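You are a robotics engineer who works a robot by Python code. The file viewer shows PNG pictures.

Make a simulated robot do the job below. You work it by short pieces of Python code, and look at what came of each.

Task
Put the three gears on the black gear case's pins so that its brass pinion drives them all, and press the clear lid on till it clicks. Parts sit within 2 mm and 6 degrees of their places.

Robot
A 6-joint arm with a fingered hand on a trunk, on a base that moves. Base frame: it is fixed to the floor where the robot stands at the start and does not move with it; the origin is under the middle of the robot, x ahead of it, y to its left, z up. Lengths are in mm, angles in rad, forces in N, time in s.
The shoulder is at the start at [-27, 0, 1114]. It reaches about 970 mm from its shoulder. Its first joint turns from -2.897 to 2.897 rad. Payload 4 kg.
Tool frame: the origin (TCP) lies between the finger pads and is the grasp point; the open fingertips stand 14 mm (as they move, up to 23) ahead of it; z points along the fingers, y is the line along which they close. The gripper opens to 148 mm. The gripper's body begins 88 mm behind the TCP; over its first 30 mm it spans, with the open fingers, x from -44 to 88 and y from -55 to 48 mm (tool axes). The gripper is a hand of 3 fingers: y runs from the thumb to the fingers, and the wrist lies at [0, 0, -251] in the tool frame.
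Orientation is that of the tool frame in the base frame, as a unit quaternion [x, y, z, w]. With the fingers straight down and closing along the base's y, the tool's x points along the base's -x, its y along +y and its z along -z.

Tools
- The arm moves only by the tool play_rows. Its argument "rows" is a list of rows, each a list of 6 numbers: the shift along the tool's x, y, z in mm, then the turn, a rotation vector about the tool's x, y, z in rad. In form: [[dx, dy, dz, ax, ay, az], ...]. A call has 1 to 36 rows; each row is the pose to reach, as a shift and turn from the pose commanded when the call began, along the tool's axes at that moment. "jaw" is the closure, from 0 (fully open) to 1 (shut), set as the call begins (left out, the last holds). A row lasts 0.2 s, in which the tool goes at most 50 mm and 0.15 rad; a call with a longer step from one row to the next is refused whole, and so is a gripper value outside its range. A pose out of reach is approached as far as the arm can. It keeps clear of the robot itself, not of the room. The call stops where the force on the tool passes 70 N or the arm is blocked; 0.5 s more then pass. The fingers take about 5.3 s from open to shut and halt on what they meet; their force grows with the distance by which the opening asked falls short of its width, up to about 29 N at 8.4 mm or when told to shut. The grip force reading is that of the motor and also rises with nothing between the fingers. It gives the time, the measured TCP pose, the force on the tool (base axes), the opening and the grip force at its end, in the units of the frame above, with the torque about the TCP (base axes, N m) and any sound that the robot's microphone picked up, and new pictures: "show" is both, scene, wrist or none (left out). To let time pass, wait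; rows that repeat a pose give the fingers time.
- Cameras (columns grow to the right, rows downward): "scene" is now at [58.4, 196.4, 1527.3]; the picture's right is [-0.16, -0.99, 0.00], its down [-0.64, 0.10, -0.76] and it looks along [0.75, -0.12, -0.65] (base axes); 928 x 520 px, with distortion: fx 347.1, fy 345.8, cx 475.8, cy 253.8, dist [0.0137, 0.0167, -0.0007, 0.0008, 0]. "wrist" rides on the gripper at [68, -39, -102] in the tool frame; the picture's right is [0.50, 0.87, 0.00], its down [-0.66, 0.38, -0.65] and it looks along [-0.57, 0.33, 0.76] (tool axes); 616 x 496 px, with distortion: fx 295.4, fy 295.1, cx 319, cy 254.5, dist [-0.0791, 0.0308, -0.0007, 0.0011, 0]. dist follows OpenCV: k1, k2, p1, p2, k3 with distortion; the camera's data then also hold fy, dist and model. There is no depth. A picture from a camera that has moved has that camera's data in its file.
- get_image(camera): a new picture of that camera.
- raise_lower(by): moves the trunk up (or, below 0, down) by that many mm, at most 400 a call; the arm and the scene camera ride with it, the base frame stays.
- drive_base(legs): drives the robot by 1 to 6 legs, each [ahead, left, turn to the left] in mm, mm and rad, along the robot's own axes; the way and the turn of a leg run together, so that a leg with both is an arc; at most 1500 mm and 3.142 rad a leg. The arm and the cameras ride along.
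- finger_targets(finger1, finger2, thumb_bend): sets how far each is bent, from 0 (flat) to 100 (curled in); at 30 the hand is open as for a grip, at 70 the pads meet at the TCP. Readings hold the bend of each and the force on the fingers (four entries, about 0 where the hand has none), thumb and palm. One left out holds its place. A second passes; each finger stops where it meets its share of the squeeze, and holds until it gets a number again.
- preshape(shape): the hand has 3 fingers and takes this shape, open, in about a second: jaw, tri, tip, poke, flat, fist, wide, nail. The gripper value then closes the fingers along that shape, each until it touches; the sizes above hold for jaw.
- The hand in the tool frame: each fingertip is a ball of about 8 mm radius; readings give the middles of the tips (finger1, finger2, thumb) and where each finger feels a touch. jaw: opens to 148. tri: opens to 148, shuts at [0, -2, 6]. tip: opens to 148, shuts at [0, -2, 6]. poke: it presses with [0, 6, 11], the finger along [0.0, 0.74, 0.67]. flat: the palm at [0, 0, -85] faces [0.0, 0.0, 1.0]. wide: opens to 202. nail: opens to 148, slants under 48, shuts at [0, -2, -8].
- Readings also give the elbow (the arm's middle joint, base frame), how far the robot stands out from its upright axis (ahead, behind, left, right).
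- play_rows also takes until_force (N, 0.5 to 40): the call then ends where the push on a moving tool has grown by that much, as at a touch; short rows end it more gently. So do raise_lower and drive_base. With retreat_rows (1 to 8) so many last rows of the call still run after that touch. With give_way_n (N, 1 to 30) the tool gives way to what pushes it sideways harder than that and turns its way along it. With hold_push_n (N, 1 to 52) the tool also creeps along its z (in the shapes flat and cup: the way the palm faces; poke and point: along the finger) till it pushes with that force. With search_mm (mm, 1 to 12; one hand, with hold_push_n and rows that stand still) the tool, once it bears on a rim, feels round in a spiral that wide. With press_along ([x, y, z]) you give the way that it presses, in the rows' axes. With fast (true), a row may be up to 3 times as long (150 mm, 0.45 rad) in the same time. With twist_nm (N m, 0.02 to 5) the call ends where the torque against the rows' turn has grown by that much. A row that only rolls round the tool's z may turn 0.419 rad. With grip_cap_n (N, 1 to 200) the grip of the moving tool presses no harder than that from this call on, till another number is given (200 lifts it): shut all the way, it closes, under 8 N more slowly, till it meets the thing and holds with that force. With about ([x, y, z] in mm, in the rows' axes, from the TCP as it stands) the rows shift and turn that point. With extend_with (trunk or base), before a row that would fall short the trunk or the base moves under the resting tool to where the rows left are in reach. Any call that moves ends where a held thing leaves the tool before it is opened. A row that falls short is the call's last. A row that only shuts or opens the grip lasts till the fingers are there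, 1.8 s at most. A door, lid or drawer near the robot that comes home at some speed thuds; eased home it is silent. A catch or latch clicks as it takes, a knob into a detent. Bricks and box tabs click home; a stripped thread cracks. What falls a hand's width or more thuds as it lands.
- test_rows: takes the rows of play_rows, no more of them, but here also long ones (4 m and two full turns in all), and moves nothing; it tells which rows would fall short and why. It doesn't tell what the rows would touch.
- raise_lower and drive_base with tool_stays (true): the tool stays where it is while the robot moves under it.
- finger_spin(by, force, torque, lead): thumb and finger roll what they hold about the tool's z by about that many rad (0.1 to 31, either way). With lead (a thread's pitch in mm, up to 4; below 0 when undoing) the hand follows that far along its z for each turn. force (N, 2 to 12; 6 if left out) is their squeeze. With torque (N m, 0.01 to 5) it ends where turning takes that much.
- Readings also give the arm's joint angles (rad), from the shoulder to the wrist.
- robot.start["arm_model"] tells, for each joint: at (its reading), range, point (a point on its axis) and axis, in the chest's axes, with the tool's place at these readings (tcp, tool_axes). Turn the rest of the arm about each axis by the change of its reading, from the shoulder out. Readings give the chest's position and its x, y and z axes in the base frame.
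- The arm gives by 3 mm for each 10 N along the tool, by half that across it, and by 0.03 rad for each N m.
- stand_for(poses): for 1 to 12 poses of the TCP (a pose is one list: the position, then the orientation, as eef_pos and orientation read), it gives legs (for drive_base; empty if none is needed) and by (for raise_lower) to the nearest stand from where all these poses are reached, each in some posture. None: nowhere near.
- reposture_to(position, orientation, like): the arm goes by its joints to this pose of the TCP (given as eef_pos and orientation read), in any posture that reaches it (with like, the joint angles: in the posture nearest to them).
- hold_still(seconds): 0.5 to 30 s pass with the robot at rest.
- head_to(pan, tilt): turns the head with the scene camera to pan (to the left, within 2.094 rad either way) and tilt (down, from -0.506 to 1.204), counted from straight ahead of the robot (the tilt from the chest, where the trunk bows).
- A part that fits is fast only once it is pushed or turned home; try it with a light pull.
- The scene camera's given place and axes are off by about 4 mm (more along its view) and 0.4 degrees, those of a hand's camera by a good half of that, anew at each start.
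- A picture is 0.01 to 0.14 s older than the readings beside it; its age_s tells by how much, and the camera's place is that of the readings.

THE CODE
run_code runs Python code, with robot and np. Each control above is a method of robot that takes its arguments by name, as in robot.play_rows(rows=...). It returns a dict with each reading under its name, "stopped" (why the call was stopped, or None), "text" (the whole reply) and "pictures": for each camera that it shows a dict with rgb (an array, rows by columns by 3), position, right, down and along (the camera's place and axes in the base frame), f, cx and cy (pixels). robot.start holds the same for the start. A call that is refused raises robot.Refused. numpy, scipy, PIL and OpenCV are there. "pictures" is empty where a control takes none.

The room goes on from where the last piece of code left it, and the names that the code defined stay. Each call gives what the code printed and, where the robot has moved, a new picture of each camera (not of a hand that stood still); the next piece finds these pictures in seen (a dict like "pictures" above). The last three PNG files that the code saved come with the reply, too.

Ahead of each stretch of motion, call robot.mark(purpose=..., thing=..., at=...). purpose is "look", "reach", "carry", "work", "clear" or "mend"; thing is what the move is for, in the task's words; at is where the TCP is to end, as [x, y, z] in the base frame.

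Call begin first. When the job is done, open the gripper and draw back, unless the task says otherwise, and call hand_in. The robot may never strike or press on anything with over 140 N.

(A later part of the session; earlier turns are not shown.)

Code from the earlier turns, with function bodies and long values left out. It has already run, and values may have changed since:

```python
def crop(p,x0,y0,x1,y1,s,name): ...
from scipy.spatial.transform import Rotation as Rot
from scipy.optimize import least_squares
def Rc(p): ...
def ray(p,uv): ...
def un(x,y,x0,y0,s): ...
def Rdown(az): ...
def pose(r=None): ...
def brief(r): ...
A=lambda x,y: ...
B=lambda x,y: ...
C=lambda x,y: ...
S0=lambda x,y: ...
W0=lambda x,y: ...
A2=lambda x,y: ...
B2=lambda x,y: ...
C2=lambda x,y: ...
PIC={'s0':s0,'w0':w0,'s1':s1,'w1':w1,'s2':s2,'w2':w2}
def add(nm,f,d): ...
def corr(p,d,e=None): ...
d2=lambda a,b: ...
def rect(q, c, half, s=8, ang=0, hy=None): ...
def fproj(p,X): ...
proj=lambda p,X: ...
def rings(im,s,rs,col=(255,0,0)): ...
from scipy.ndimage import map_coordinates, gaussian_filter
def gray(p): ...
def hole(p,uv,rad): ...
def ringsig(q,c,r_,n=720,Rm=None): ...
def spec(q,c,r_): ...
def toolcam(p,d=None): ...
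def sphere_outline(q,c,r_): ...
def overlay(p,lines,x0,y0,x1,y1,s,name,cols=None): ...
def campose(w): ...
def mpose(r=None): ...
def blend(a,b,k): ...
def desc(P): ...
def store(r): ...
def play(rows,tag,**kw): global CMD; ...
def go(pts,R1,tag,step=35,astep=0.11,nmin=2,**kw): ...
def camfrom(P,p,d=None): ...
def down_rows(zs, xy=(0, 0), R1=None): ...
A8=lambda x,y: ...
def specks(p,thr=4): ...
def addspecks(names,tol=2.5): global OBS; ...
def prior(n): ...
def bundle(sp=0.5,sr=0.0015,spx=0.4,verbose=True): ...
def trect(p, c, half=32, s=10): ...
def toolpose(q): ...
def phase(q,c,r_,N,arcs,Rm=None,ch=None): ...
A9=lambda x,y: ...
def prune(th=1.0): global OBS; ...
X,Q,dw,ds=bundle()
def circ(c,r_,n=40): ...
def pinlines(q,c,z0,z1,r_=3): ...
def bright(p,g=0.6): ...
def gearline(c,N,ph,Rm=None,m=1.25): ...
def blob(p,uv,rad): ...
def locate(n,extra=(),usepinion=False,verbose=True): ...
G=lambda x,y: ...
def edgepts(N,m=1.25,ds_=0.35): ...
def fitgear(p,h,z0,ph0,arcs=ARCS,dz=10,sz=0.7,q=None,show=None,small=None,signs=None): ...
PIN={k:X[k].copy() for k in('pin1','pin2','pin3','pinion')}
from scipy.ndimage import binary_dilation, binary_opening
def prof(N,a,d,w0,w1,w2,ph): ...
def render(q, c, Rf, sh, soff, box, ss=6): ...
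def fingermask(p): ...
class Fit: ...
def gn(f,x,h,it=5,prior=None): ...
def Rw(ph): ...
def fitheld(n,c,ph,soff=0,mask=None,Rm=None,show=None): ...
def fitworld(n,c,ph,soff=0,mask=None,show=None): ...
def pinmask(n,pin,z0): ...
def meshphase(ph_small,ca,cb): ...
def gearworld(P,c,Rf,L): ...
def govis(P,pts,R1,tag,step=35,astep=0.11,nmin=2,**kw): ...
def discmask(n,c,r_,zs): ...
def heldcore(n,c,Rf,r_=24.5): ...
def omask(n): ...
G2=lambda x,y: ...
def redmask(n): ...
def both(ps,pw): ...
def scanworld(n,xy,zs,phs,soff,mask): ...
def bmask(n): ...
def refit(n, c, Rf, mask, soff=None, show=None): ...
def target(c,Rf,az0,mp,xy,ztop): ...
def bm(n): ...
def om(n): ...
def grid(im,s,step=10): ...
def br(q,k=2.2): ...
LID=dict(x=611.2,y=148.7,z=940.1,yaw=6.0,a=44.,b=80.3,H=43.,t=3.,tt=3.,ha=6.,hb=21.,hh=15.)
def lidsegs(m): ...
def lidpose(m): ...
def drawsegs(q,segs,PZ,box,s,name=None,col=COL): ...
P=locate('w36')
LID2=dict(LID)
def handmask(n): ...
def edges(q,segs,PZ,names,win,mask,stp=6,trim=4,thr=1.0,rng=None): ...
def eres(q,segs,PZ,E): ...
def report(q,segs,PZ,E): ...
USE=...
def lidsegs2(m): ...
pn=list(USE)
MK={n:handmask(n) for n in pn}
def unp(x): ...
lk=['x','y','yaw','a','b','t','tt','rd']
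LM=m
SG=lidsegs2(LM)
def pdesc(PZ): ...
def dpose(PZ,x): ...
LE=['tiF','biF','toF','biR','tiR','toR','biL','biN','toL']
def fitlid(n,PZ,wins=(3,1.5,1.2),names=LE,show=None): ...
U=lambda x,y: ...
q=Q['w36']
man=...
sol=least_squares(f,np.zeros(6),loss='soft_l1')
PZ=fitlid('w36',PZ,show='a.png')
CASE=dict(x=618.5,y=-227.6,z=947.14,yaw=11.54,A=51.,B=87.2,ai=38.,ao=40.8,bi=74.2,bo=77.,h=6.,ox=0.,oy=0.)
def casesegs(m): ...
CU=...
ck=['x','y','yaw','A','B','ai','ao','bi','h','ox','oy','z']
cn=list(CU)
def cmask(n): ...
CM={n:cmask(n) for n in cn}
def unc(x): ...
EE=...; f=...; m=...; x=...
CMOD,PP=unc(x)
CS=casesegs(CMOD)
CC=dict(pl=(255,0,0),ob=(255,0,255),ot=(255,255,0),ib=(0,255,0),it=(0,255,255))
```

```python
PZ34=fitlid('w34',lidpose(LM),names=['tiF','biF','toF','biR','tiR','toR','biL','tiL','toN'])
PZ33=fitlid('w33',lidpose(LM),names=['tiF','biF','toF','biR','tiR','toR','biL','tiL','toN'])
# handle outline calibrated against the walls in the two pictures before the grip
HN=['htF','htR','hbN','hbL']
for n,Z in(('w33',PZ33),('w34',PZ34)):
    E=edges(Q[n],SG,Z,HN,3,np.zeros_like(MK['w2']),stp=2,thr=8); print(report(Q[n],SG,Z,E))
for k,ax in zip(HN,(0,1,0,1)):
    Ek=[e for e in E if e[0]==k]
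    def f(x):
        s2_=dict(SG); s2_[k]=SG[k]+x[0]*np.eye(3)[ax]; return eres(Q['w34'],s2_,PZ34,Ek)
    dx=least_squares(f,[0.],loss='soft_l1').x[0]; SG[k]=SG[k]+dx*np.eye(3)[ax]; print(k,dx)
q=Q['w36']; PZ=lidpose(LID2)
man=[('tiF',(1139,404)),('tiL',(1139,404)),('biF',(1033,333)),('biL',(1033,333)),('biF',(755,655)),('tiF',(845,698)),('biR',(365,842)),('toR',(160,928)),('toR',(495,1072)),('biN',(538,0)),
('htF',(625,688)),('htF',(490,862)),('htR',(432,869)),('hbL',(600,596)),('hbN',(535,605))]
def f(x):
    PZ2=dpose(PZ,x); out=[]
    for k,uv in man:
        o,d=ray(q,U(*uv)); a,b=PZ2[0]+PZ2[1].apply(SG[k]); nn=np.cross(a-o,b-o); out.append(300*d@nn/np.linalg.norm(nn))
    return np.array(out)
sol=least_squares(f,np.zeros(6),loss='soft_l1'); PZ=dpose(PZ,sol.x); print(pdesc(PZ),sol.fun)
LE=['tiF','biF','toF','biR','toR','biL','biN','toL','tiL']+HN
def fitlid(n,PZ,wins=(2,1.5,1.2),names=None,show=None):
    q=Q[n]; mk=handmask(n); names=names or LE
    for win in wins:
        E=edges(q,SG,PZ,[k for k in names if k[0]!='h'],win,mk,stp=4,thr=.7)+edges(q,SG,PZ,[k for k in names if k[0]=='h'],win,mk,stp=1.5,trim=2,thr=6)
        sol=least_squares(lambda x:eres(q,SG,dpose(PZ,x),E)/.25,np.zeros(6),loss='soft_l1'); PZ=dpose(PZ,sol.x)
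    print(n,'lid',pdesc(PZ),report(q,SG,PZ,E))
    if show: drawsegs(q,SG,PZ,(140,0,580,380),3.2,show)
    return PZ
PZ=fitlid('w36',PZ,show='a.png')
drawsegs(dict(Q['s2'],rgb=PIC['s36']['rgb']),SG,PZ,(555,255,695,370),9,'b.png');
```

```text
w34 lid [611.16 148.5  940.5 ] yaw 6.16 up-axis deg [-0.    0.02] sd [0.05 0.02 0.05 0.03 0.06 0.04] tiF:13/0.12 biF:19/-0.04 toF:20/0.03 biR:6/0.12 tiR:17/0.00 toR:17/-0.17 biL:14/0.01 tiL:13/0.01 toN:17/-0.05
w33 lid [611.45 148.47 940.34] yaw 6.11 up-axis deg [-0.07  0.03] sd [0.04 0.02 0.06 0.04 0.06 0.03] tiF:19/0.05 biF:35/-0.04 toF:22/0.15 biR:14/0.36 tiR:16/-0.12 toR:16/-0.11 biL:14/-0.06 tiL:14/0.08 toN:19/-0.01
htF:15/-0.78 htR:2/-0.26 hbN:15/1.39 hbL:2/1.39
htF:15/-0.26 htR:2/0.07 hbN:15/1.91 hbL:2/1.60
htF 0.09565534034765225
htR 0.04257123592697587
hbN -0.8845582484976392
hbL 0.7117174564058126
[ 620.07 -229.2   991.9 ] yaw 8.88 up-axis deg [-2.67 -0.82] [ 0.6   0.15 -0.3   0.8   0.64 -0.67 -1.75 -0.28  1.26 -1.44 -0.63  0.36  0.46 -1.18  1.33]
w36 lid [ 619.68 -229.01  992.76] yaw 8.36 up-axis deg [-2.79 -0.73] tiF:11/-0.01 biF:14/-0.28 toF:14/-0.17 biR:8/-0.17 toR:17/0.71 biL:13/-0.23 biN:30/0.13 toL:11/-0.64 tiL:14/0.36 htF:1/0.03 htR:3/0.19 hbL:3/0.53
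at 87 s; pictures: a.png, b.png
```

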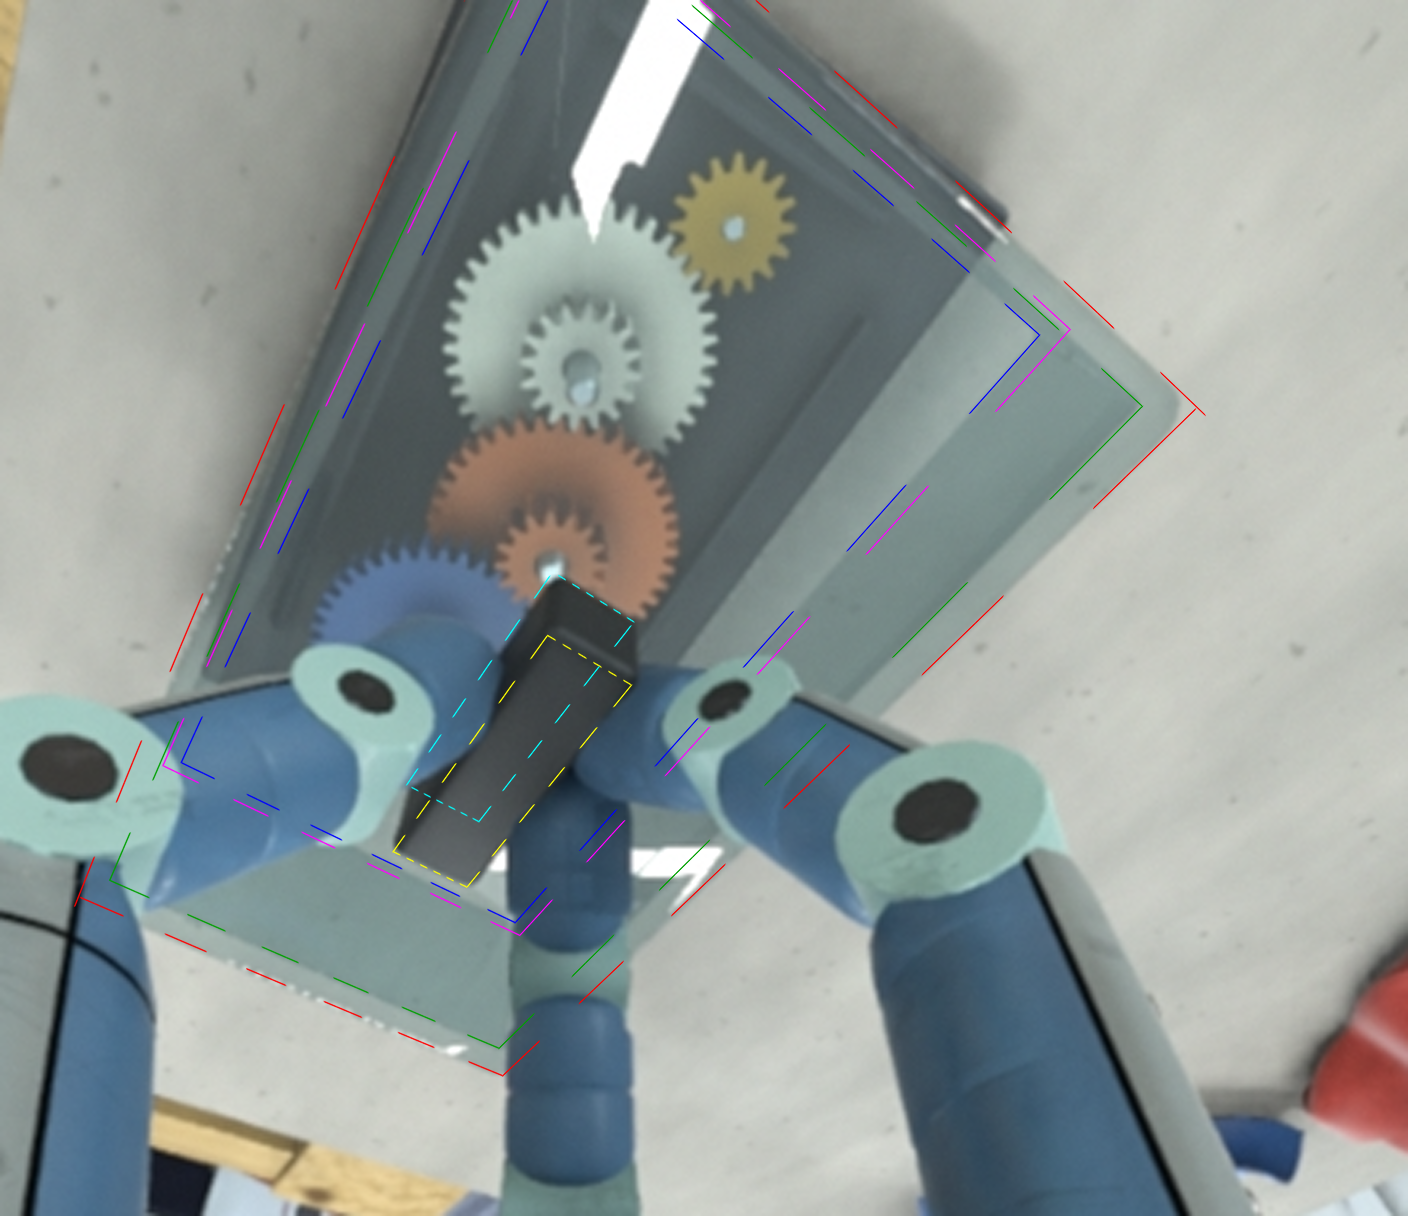

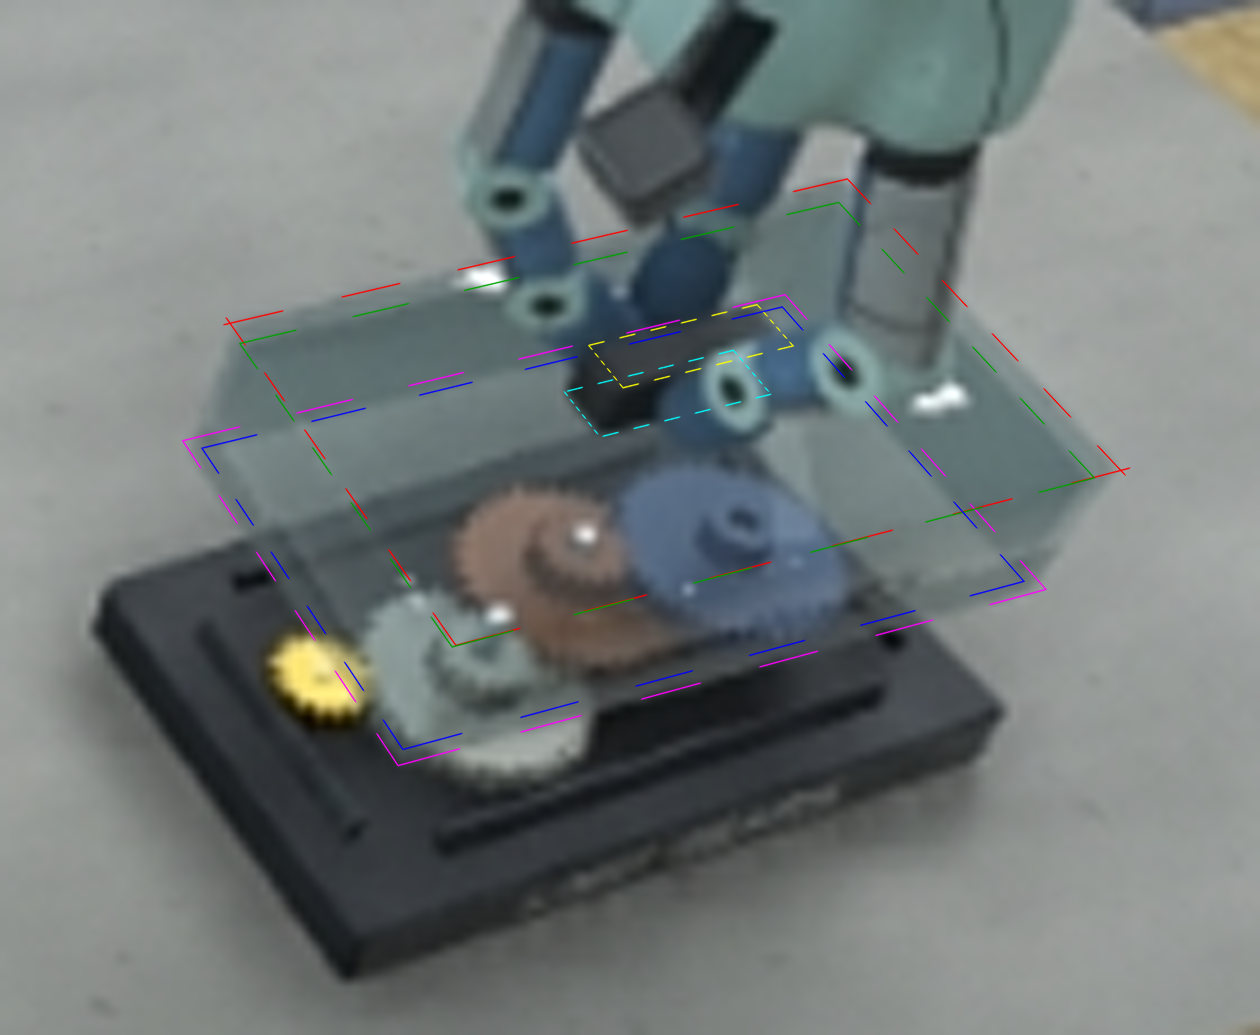

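```python
SEAT=(np.array([618.45,-227.4,947.2]),Rot.from_rotvec([0,0,np.radians(11.59)]))
def lidtarget(P,PZ,h):
    Rr=SEAT[1]*PZ[1].inv(); return SEAT[0]+[0,0,h]+Rr.apply(P[0]-PZ[0]),Rr*P[1]
PZ=dpose(PZ,np.array([0.05,-0.35,0,0.12,0,0.08])); print(pdesc(PZ))
REL=(P[1].inv().apply(PZ[0]-P[0]),P[1].inv()*PZ[1])
t,R1=lidtarget(P,PZ,11.5); print(desc((t,R1)))
robot.mark(purpose='carry',thing='clear lid',at=[float(t[0]),float(t[1]),float(t[2]-11.5)])
r=govis(P,[t],R1,'l_over',step=8,nmin=6,until_force=4)
P=locate('w37'); PZ=(P[0]+P[1].apply(REL[0]),P[1]*REL[1]); print('if rigid',pdesc(PZ))
PZ=fitlid('w37',PZ,wins=(3,2,1.5,1.2),show='a.png'); crop(PIC['w37'],140,0,580,380,3.2,'b.png')
drawsegs(dict(Q['s2'],rgb=PIC['s37']['rgb']),SG,PZ,(555,255,695,370),9,'c.png');
```

```text
[ 619.73 -229.36  992.76] yaw 8.45 up-axis deg [-2.78 -0.87]
[ 625.19 -221.69 1013.35] az 14.39 zaxis(mrad) [-47.  -20.2]
# 37 l_over stopped: None t 89.3
 pred [ 625.3  -220.96 1013.3 ] az 14.66 zaxis(mrad) [-47.46 -18.51]
 eef  [ 626.1 -222.6 1013.6] az 14.46 zaxis(mrad) [-45.92 -20.09]
 cam  [ 625.19 -220.99 1013.6 ] az 14.38 zaxis(mrad) [-47.05 -20.47]
 ft_force: [0.3, -0.1, -0.9]; moment: [-0.02, -0.05, 0.01]; finger_gap: 14.7; grasp_force: 15.6; bend: [70.0, 70.0, 64.0]; finger forces: [12.2, 8.9, 0.0, 0.1, 20.3, 0.0]; fingertips: [[5.2, 5.3, 5.8], [-8.6, 5.1, 3.6], [-0.1, -19.0, 5.4]]; touch: [[5.7, -0.2, 7.0], [-8.6, -0.4, 5.6], [0.1, -14.2, 6.5]]
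 vis  [ 624.84 -221.68 1012.8 ] az 14.37 zaxis(mrad) [-48.79 -19.95] from 22 rms 0.19
if rigid [ 618.01 -227.38  958.16] yaw 11.57 up-axis deg [ 0.1  -0.01]
w37 lid [ 617.98 -227.    957.97] yaw 11.49 up-axis deg [ 0.45 -0.07] tiF:11/0.10 biF:14/-0.54 toF:15/-0.16 biR:6/0.20 toR:15/0.22 biL:14/-0.35 biN:30/0.13 toL:13/-0.24 tiL:14/0.79 hbN:4/-0.23 hbL:3/0.84
at 89 s; pictures: scene, wrist, a.png, b.png, c.png
```

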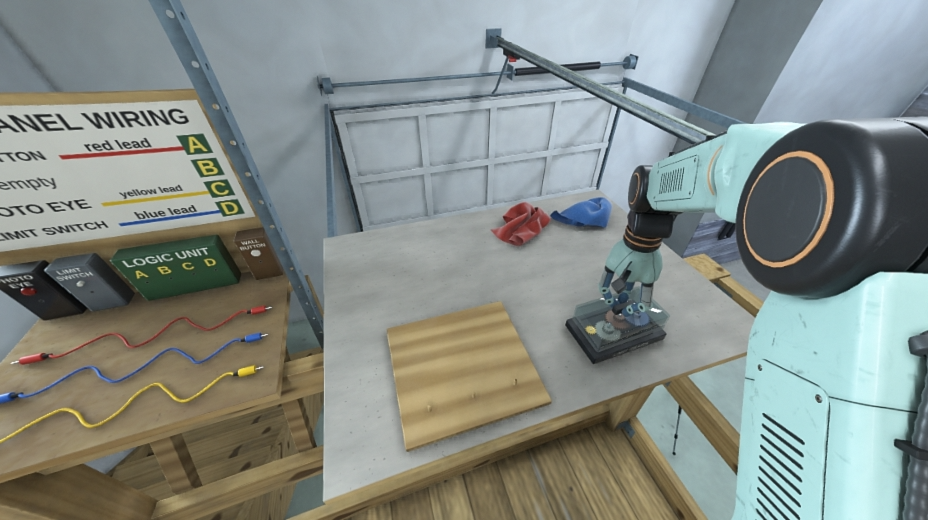

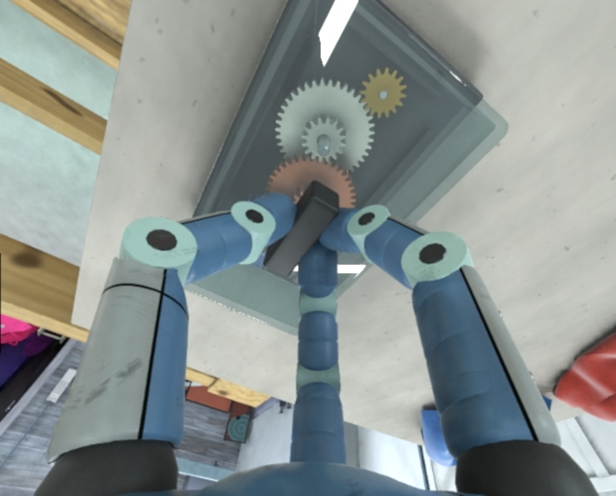

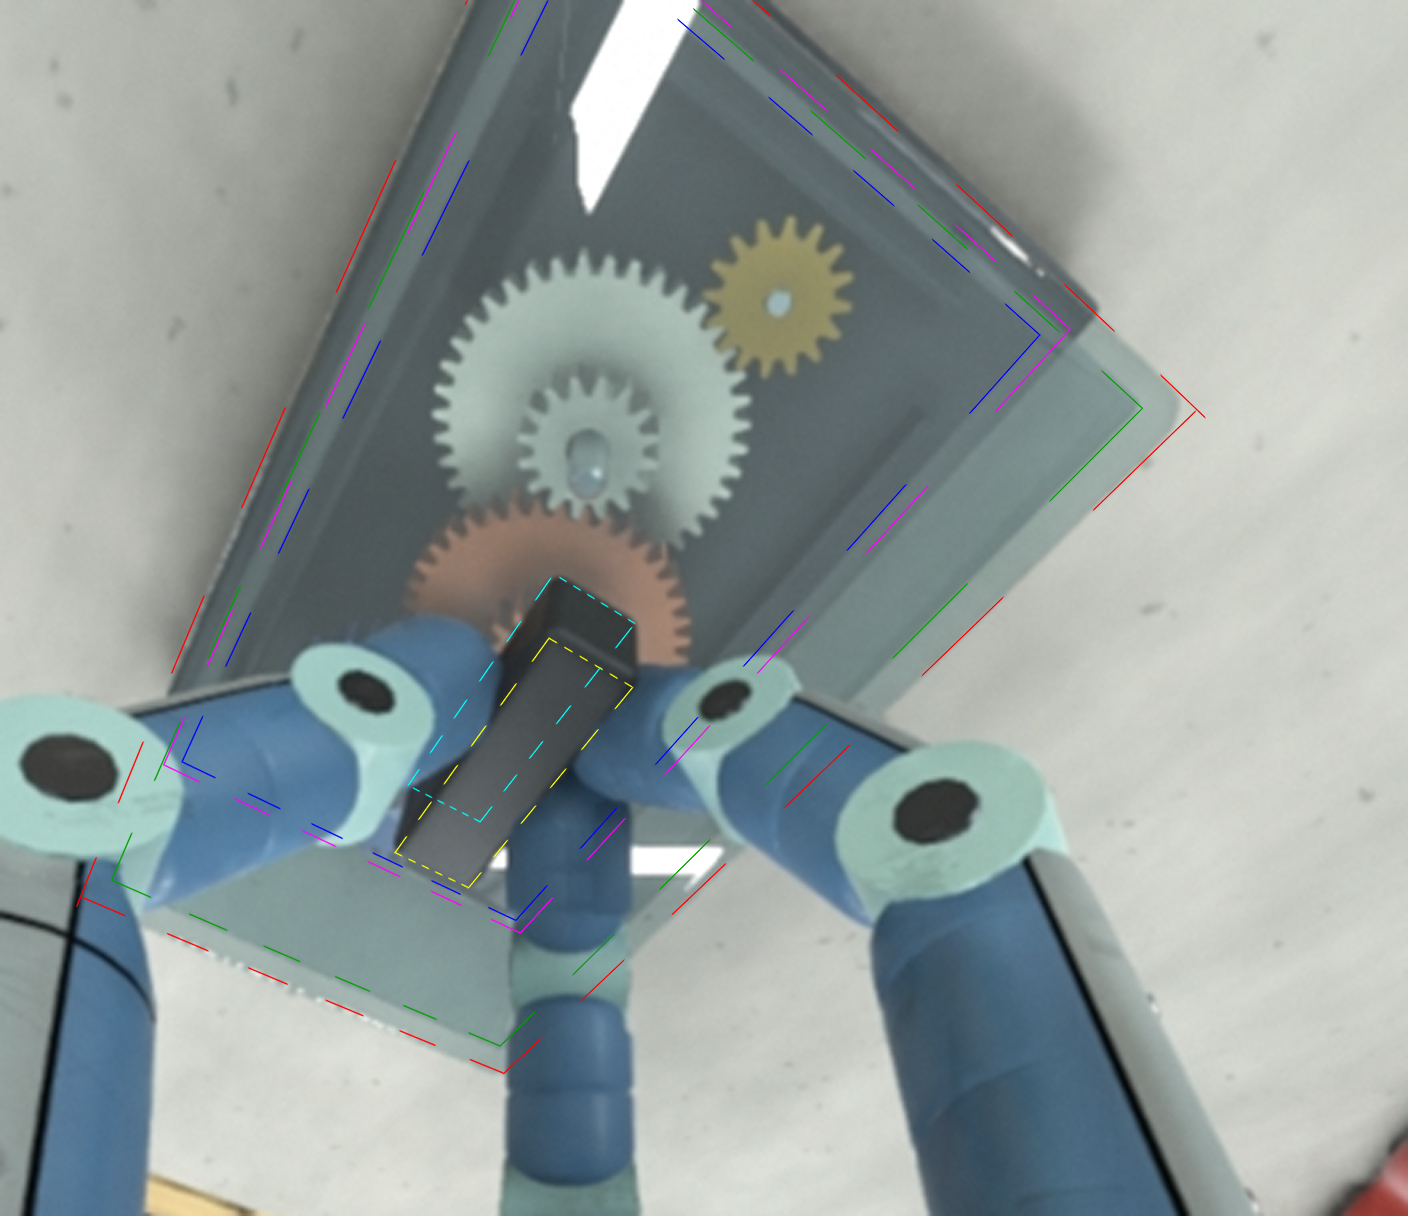

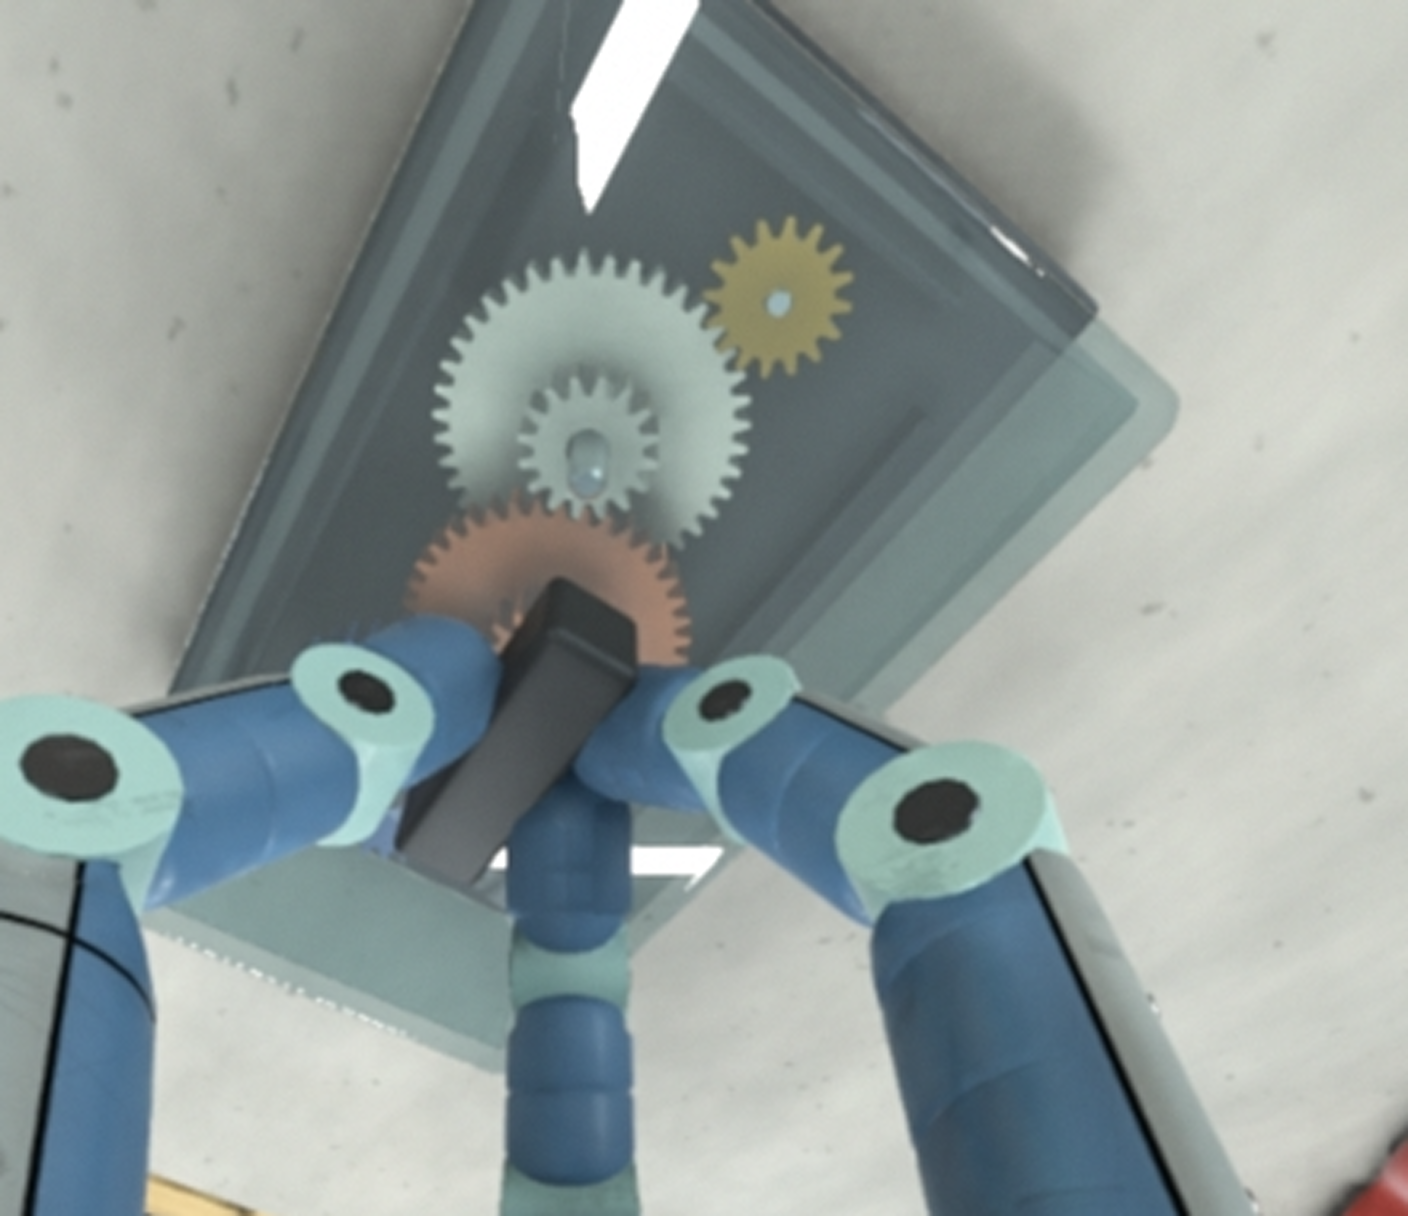

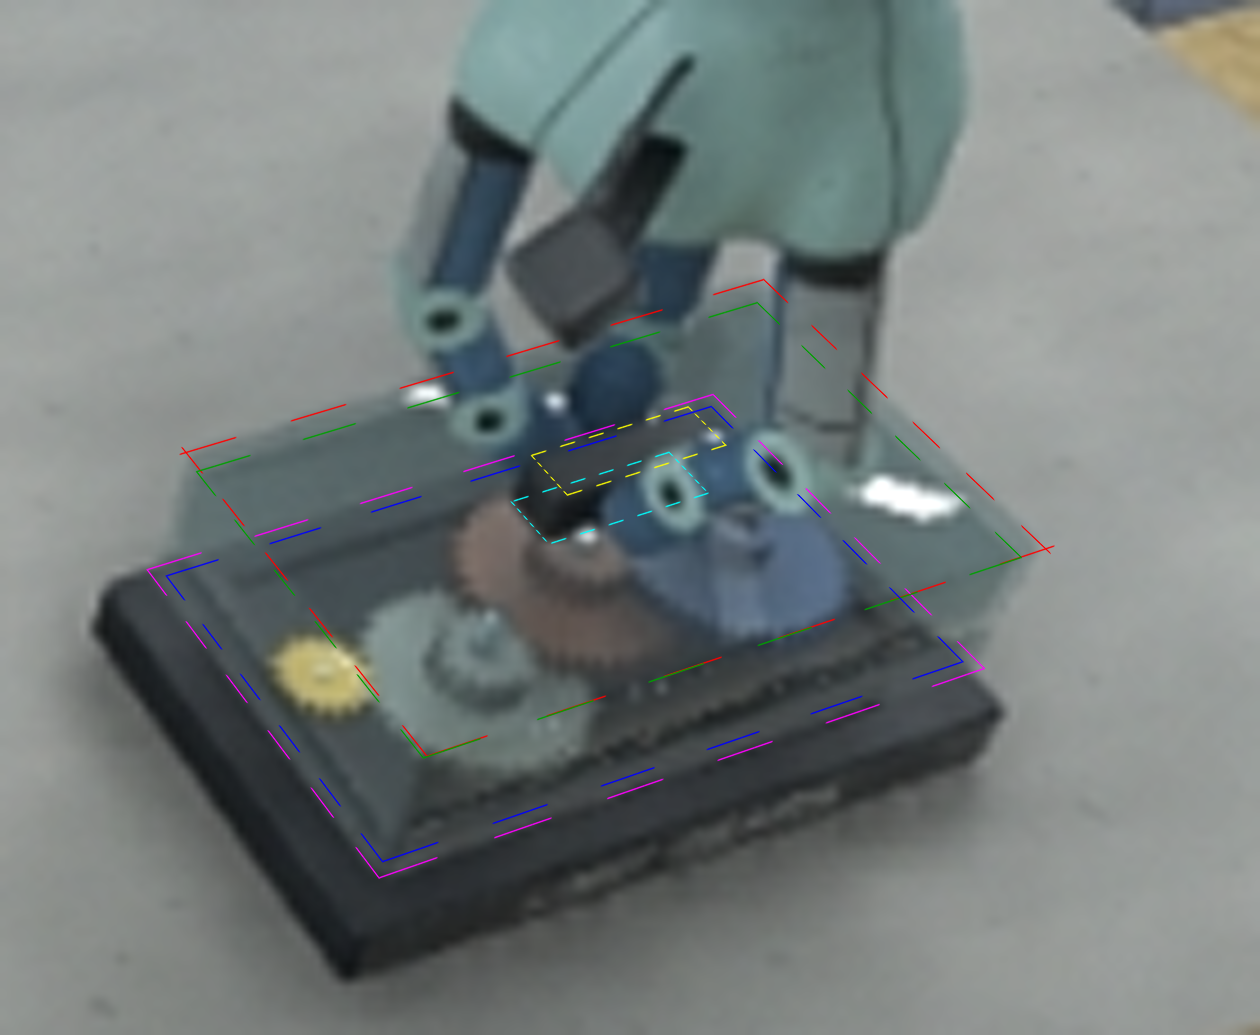

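```python
r=play(down_rows([1.2,2.6,4,5.2,6.4,7.6,8.8,10,11,12,13],(0.35,-0.1)),'l_on',until_force=6)
P=locate('w38'); PZ=(P[0]+P[1].apply(REL[0]),P[1]*REL[1]); print('if rigid',pdesc(PZ))
PZ=fitlid('w38',PZ,wins=(3,2,1.5,1.2),show='a.png')
drawsegs(dict(Q['s2'],rgb=PIC['s38']['rgb']),SG,SEAT,(555,255,695,370),9,'c.png');
```

```text
# 38 l_on stopped: stopped in row 10: the force on the tool changed by as much as was asked; the commanded pose now lies on the row's line, as far along as the tool got t 91.9
 pred [ 625.75 -221.31 1000.39] az 14.58 zaxis(mrad) [-47.17 -19.04]
 eef  [ 626.2 -223.2 1003.6] az 14.46 zaxis(mrad) [-45.92 -20.09]
 cam  [ 624.98 -220.76 1004.58] az 14.46 zaxis(mrad) [-47.01 -21.98]
 ft_force: [0.7, -1.8, 0.6]; moment: [0.0, 0.01, 0.05]; finger_gap: 15.1; grasp_force: 14.8; bend: [70.0, 70.0, 64.0]; finger forces: [12.4, 9.1, 0.0, 0.1, 20.9, 0.0]; fingertips: [[5.3, 5.1, 4.5], [-8.6, 5.1, 3.6], [-0.1, -19.0, 5.4]]; touch: [[4.7, 0.7, 6.9], [-9.3, 0.7, 6.0], [0.1, -13.1, 6.6]]; stopped in row 10: the force on the tool changed by as much as was asked; the commanded pose now lies on the row's line, as far along as the tool got
 vis  [ 625.28 -222.18 1004.46] az 14.41 zaxis(mrad) [-47.98 -20.36] from 22 rms 0.19
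if rigid [ 618.49 -227.9   949.81] yaw 11.60 up-axis deg [0.06 0.01]
w38 lid [ 618.38 -227.51  950.38] yaw 11.45 up-axis deg [ 0.26 -0.  ] tiF:12/0.25 biF:14/-0.30 toF:17/-0.02 biR:3/0.23 toR:9/0.02 biL:14/0.01 biN:30/0.08 toL:12/-0.70 tiL:14/0.28 htF:3/-0.32 hbN:4/-0.18 hbL:3/0.77
at 92 s; pictures: scene, wrist, a.png, c.png
```

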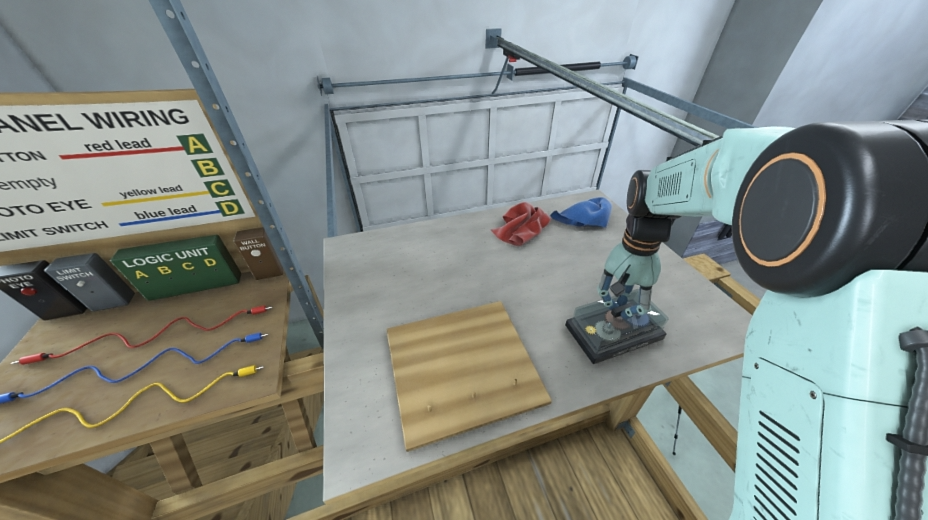

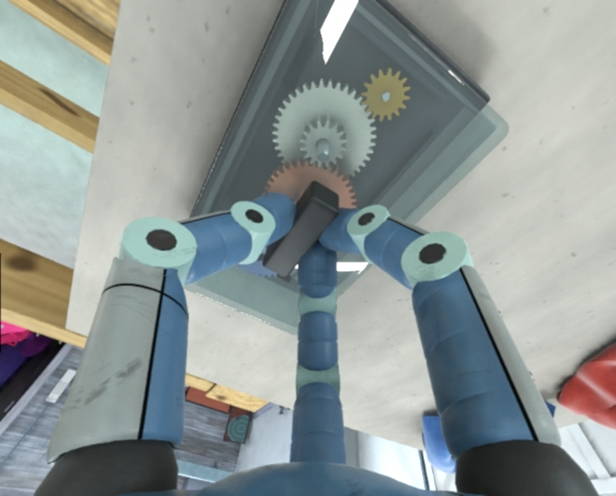

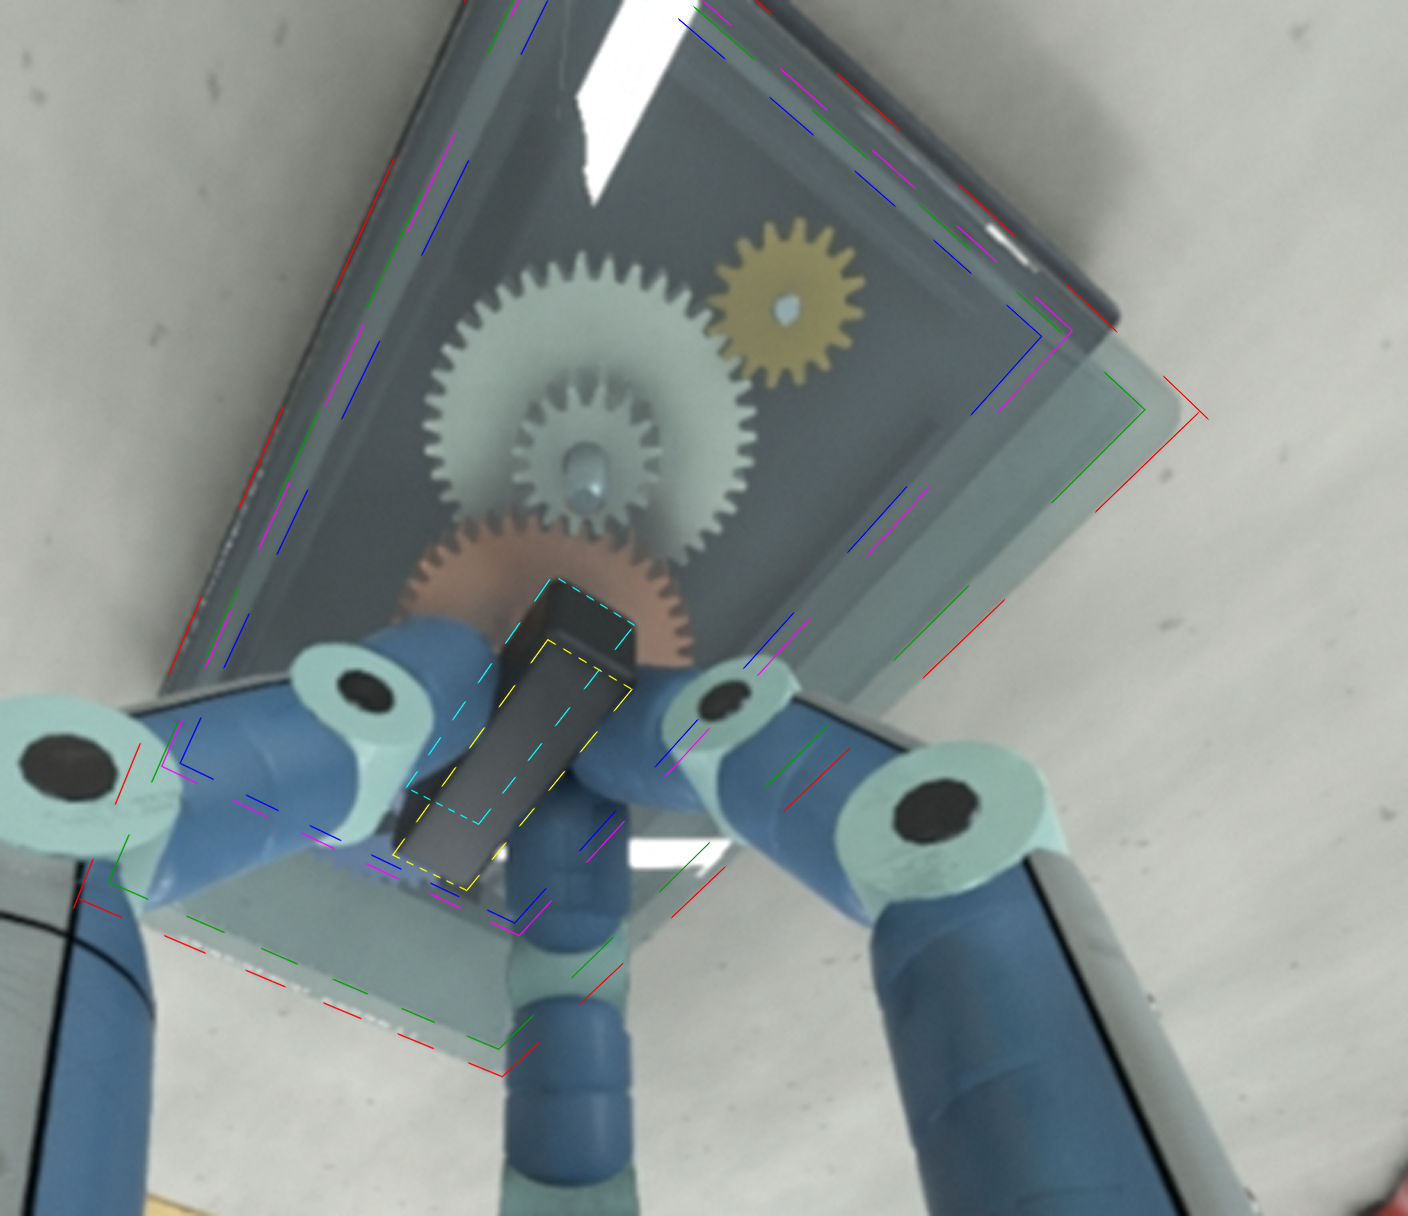

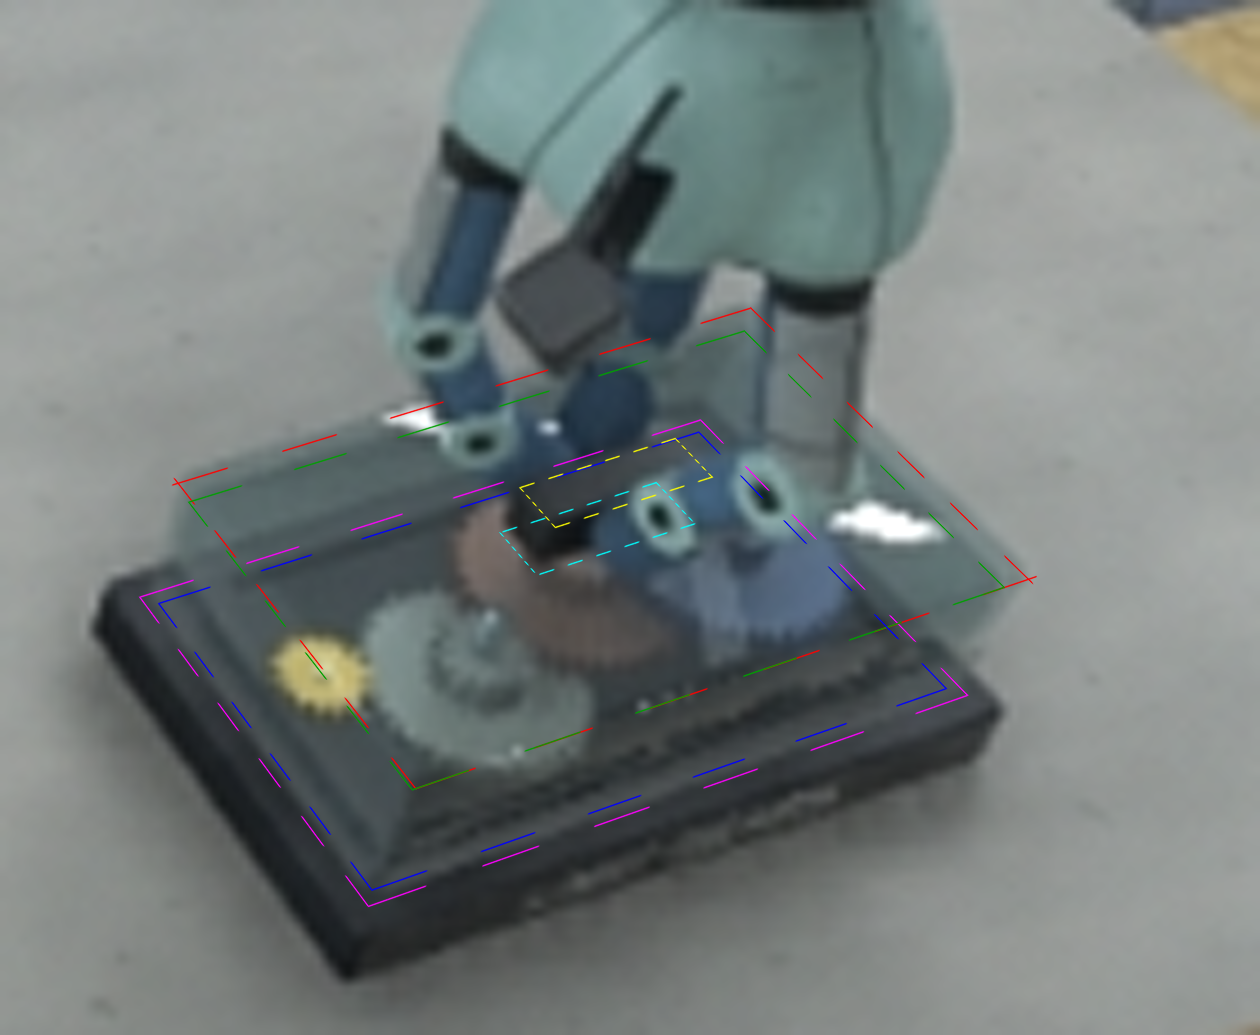

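```python
REL=(P[1].inv().apply(PZ[0]-P[0]),P[1].inv()*PZ[1])
robot.mark(purpose='work',thing='clear lid',at=[625.3,-222.3,1000])
r=play(down_rows([1,2,3,4,5,6,7,8,9,10,11,12],(0,-0.2)),'l_press',until_force=25)
print(r['text'])
P=locate('w39'); print('if rigid',pdesc((P[0]+P[1].apply(REL[0]),P[1]*REL[1])))
PZa=fitlid('w39',(SEAT[0]+[0,0,1.5],SEAT[1]),wins=(3,2,1.5,1.2),show='a.png')
```

```text
# 39 l_press stopped: None t 94.5
 pred [ 625.59 -222.18  992.09] az 14.55 zaxis(mrad) [-46.96 -19.64]
 eef  [ 625.6 -222.4 1001.5] az 14.62 zaxis(mrad) [-47.11 -21.73]
 cam  [ 625.28 -220.52 1001.45] az 14.62 zaxis(mrad) [-46.67 -23.11]
 ft_force: [-3.7, -0.2, 21.3]; moment: [0.02, 0.21, 0.05]; finger_gap: 16.8; grasp_force: 15.3; bend: [71.0, 70.0, 64.0]; finger forces: [19.0, 10.2, 0.1, 0.0, 22.5, 0.0]; fingertips: [[3.6, 5.2, 3.7], [-7.8, 5.5, 1.9], [0.2, -17.9, 5.0]]; touch: [[2.0, 2.8, 7.0], [-5.9, 2.4, 3.9], [0.0, -13.7, 5.8]]; heard: snap
time: 94.5
eef_pos: [625.6, -222.4, 1001.5]
orientation: [0.611, 0.791, -0.023, -0.012]
ft_force: [-3.7, -0.2, 21.3]
moment: [0.02, 0.21, 0.05]
finger_gap: 16.8
grasp_force: 15.3
shape: jaw
bend: [71.0, 70.0, 64.0]
finger forces: [19.0, 10.2, 0.1, 0.0, 22.5, 0.0]
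fingertips: [[3.6, 5.2, 3.7], [-7.8, 5.5, 1.9], [0.2, -17.9, 5.0]]
touch: [[2.0, 2.8, 7.0], [-5.9, 2.4, 3.9], [0.0, -13.7, 5.8]]
joint angles: [0.316, 0.4, 0.0, 1.641, 0.01, 1.004, -0.574]
elbow: [348.4, -115.9, 1415.8]
joints allow a turn about the tool's z of: [3.491, -2.443]
trunk travel left (down, up): [-265.0, 52.0]
robot x, y, heading: [159.7, -59.4, 0.006]
stands out: [531.0, 286.0, 348.0, 260.0]
chest position: [101.8, -60.2, 1118.8]
chest axes: [[0.9901, -0.0001, -0.1406], [0.0, 1.0, -0.0003], [0.1406, 0.0003, 0.9901]]
head pan, tilt: [-0.157, 0.703]
heard: snap
 vis  [ 624.59 -222.22 1001.46] az 14.53 zaxis(mrad) [-47.32 -22.8 ] from 18 rms 0.19
if rigid [ 617.74 -227.68  947.39] yaw 11.58 up-axis deg [0.22 0.13]
w39 lid [ 618.43 -227.8   948.94] yaw 11.34 up-axis deg [ 0.36 -0.28] tiF:12/0.17 biF:14/-0.42 toF:17/-0.14 biR:2/-1.29 toR:17/1.23 biL:14/-0.26 biN:29/0.17 toL:13/-0.37 tiL:15/0.39 htF:4/-0.43 hbN:4/-0.24 hbL:3/0.70
at 95 s; pictures: scene, wrist, a.png
```

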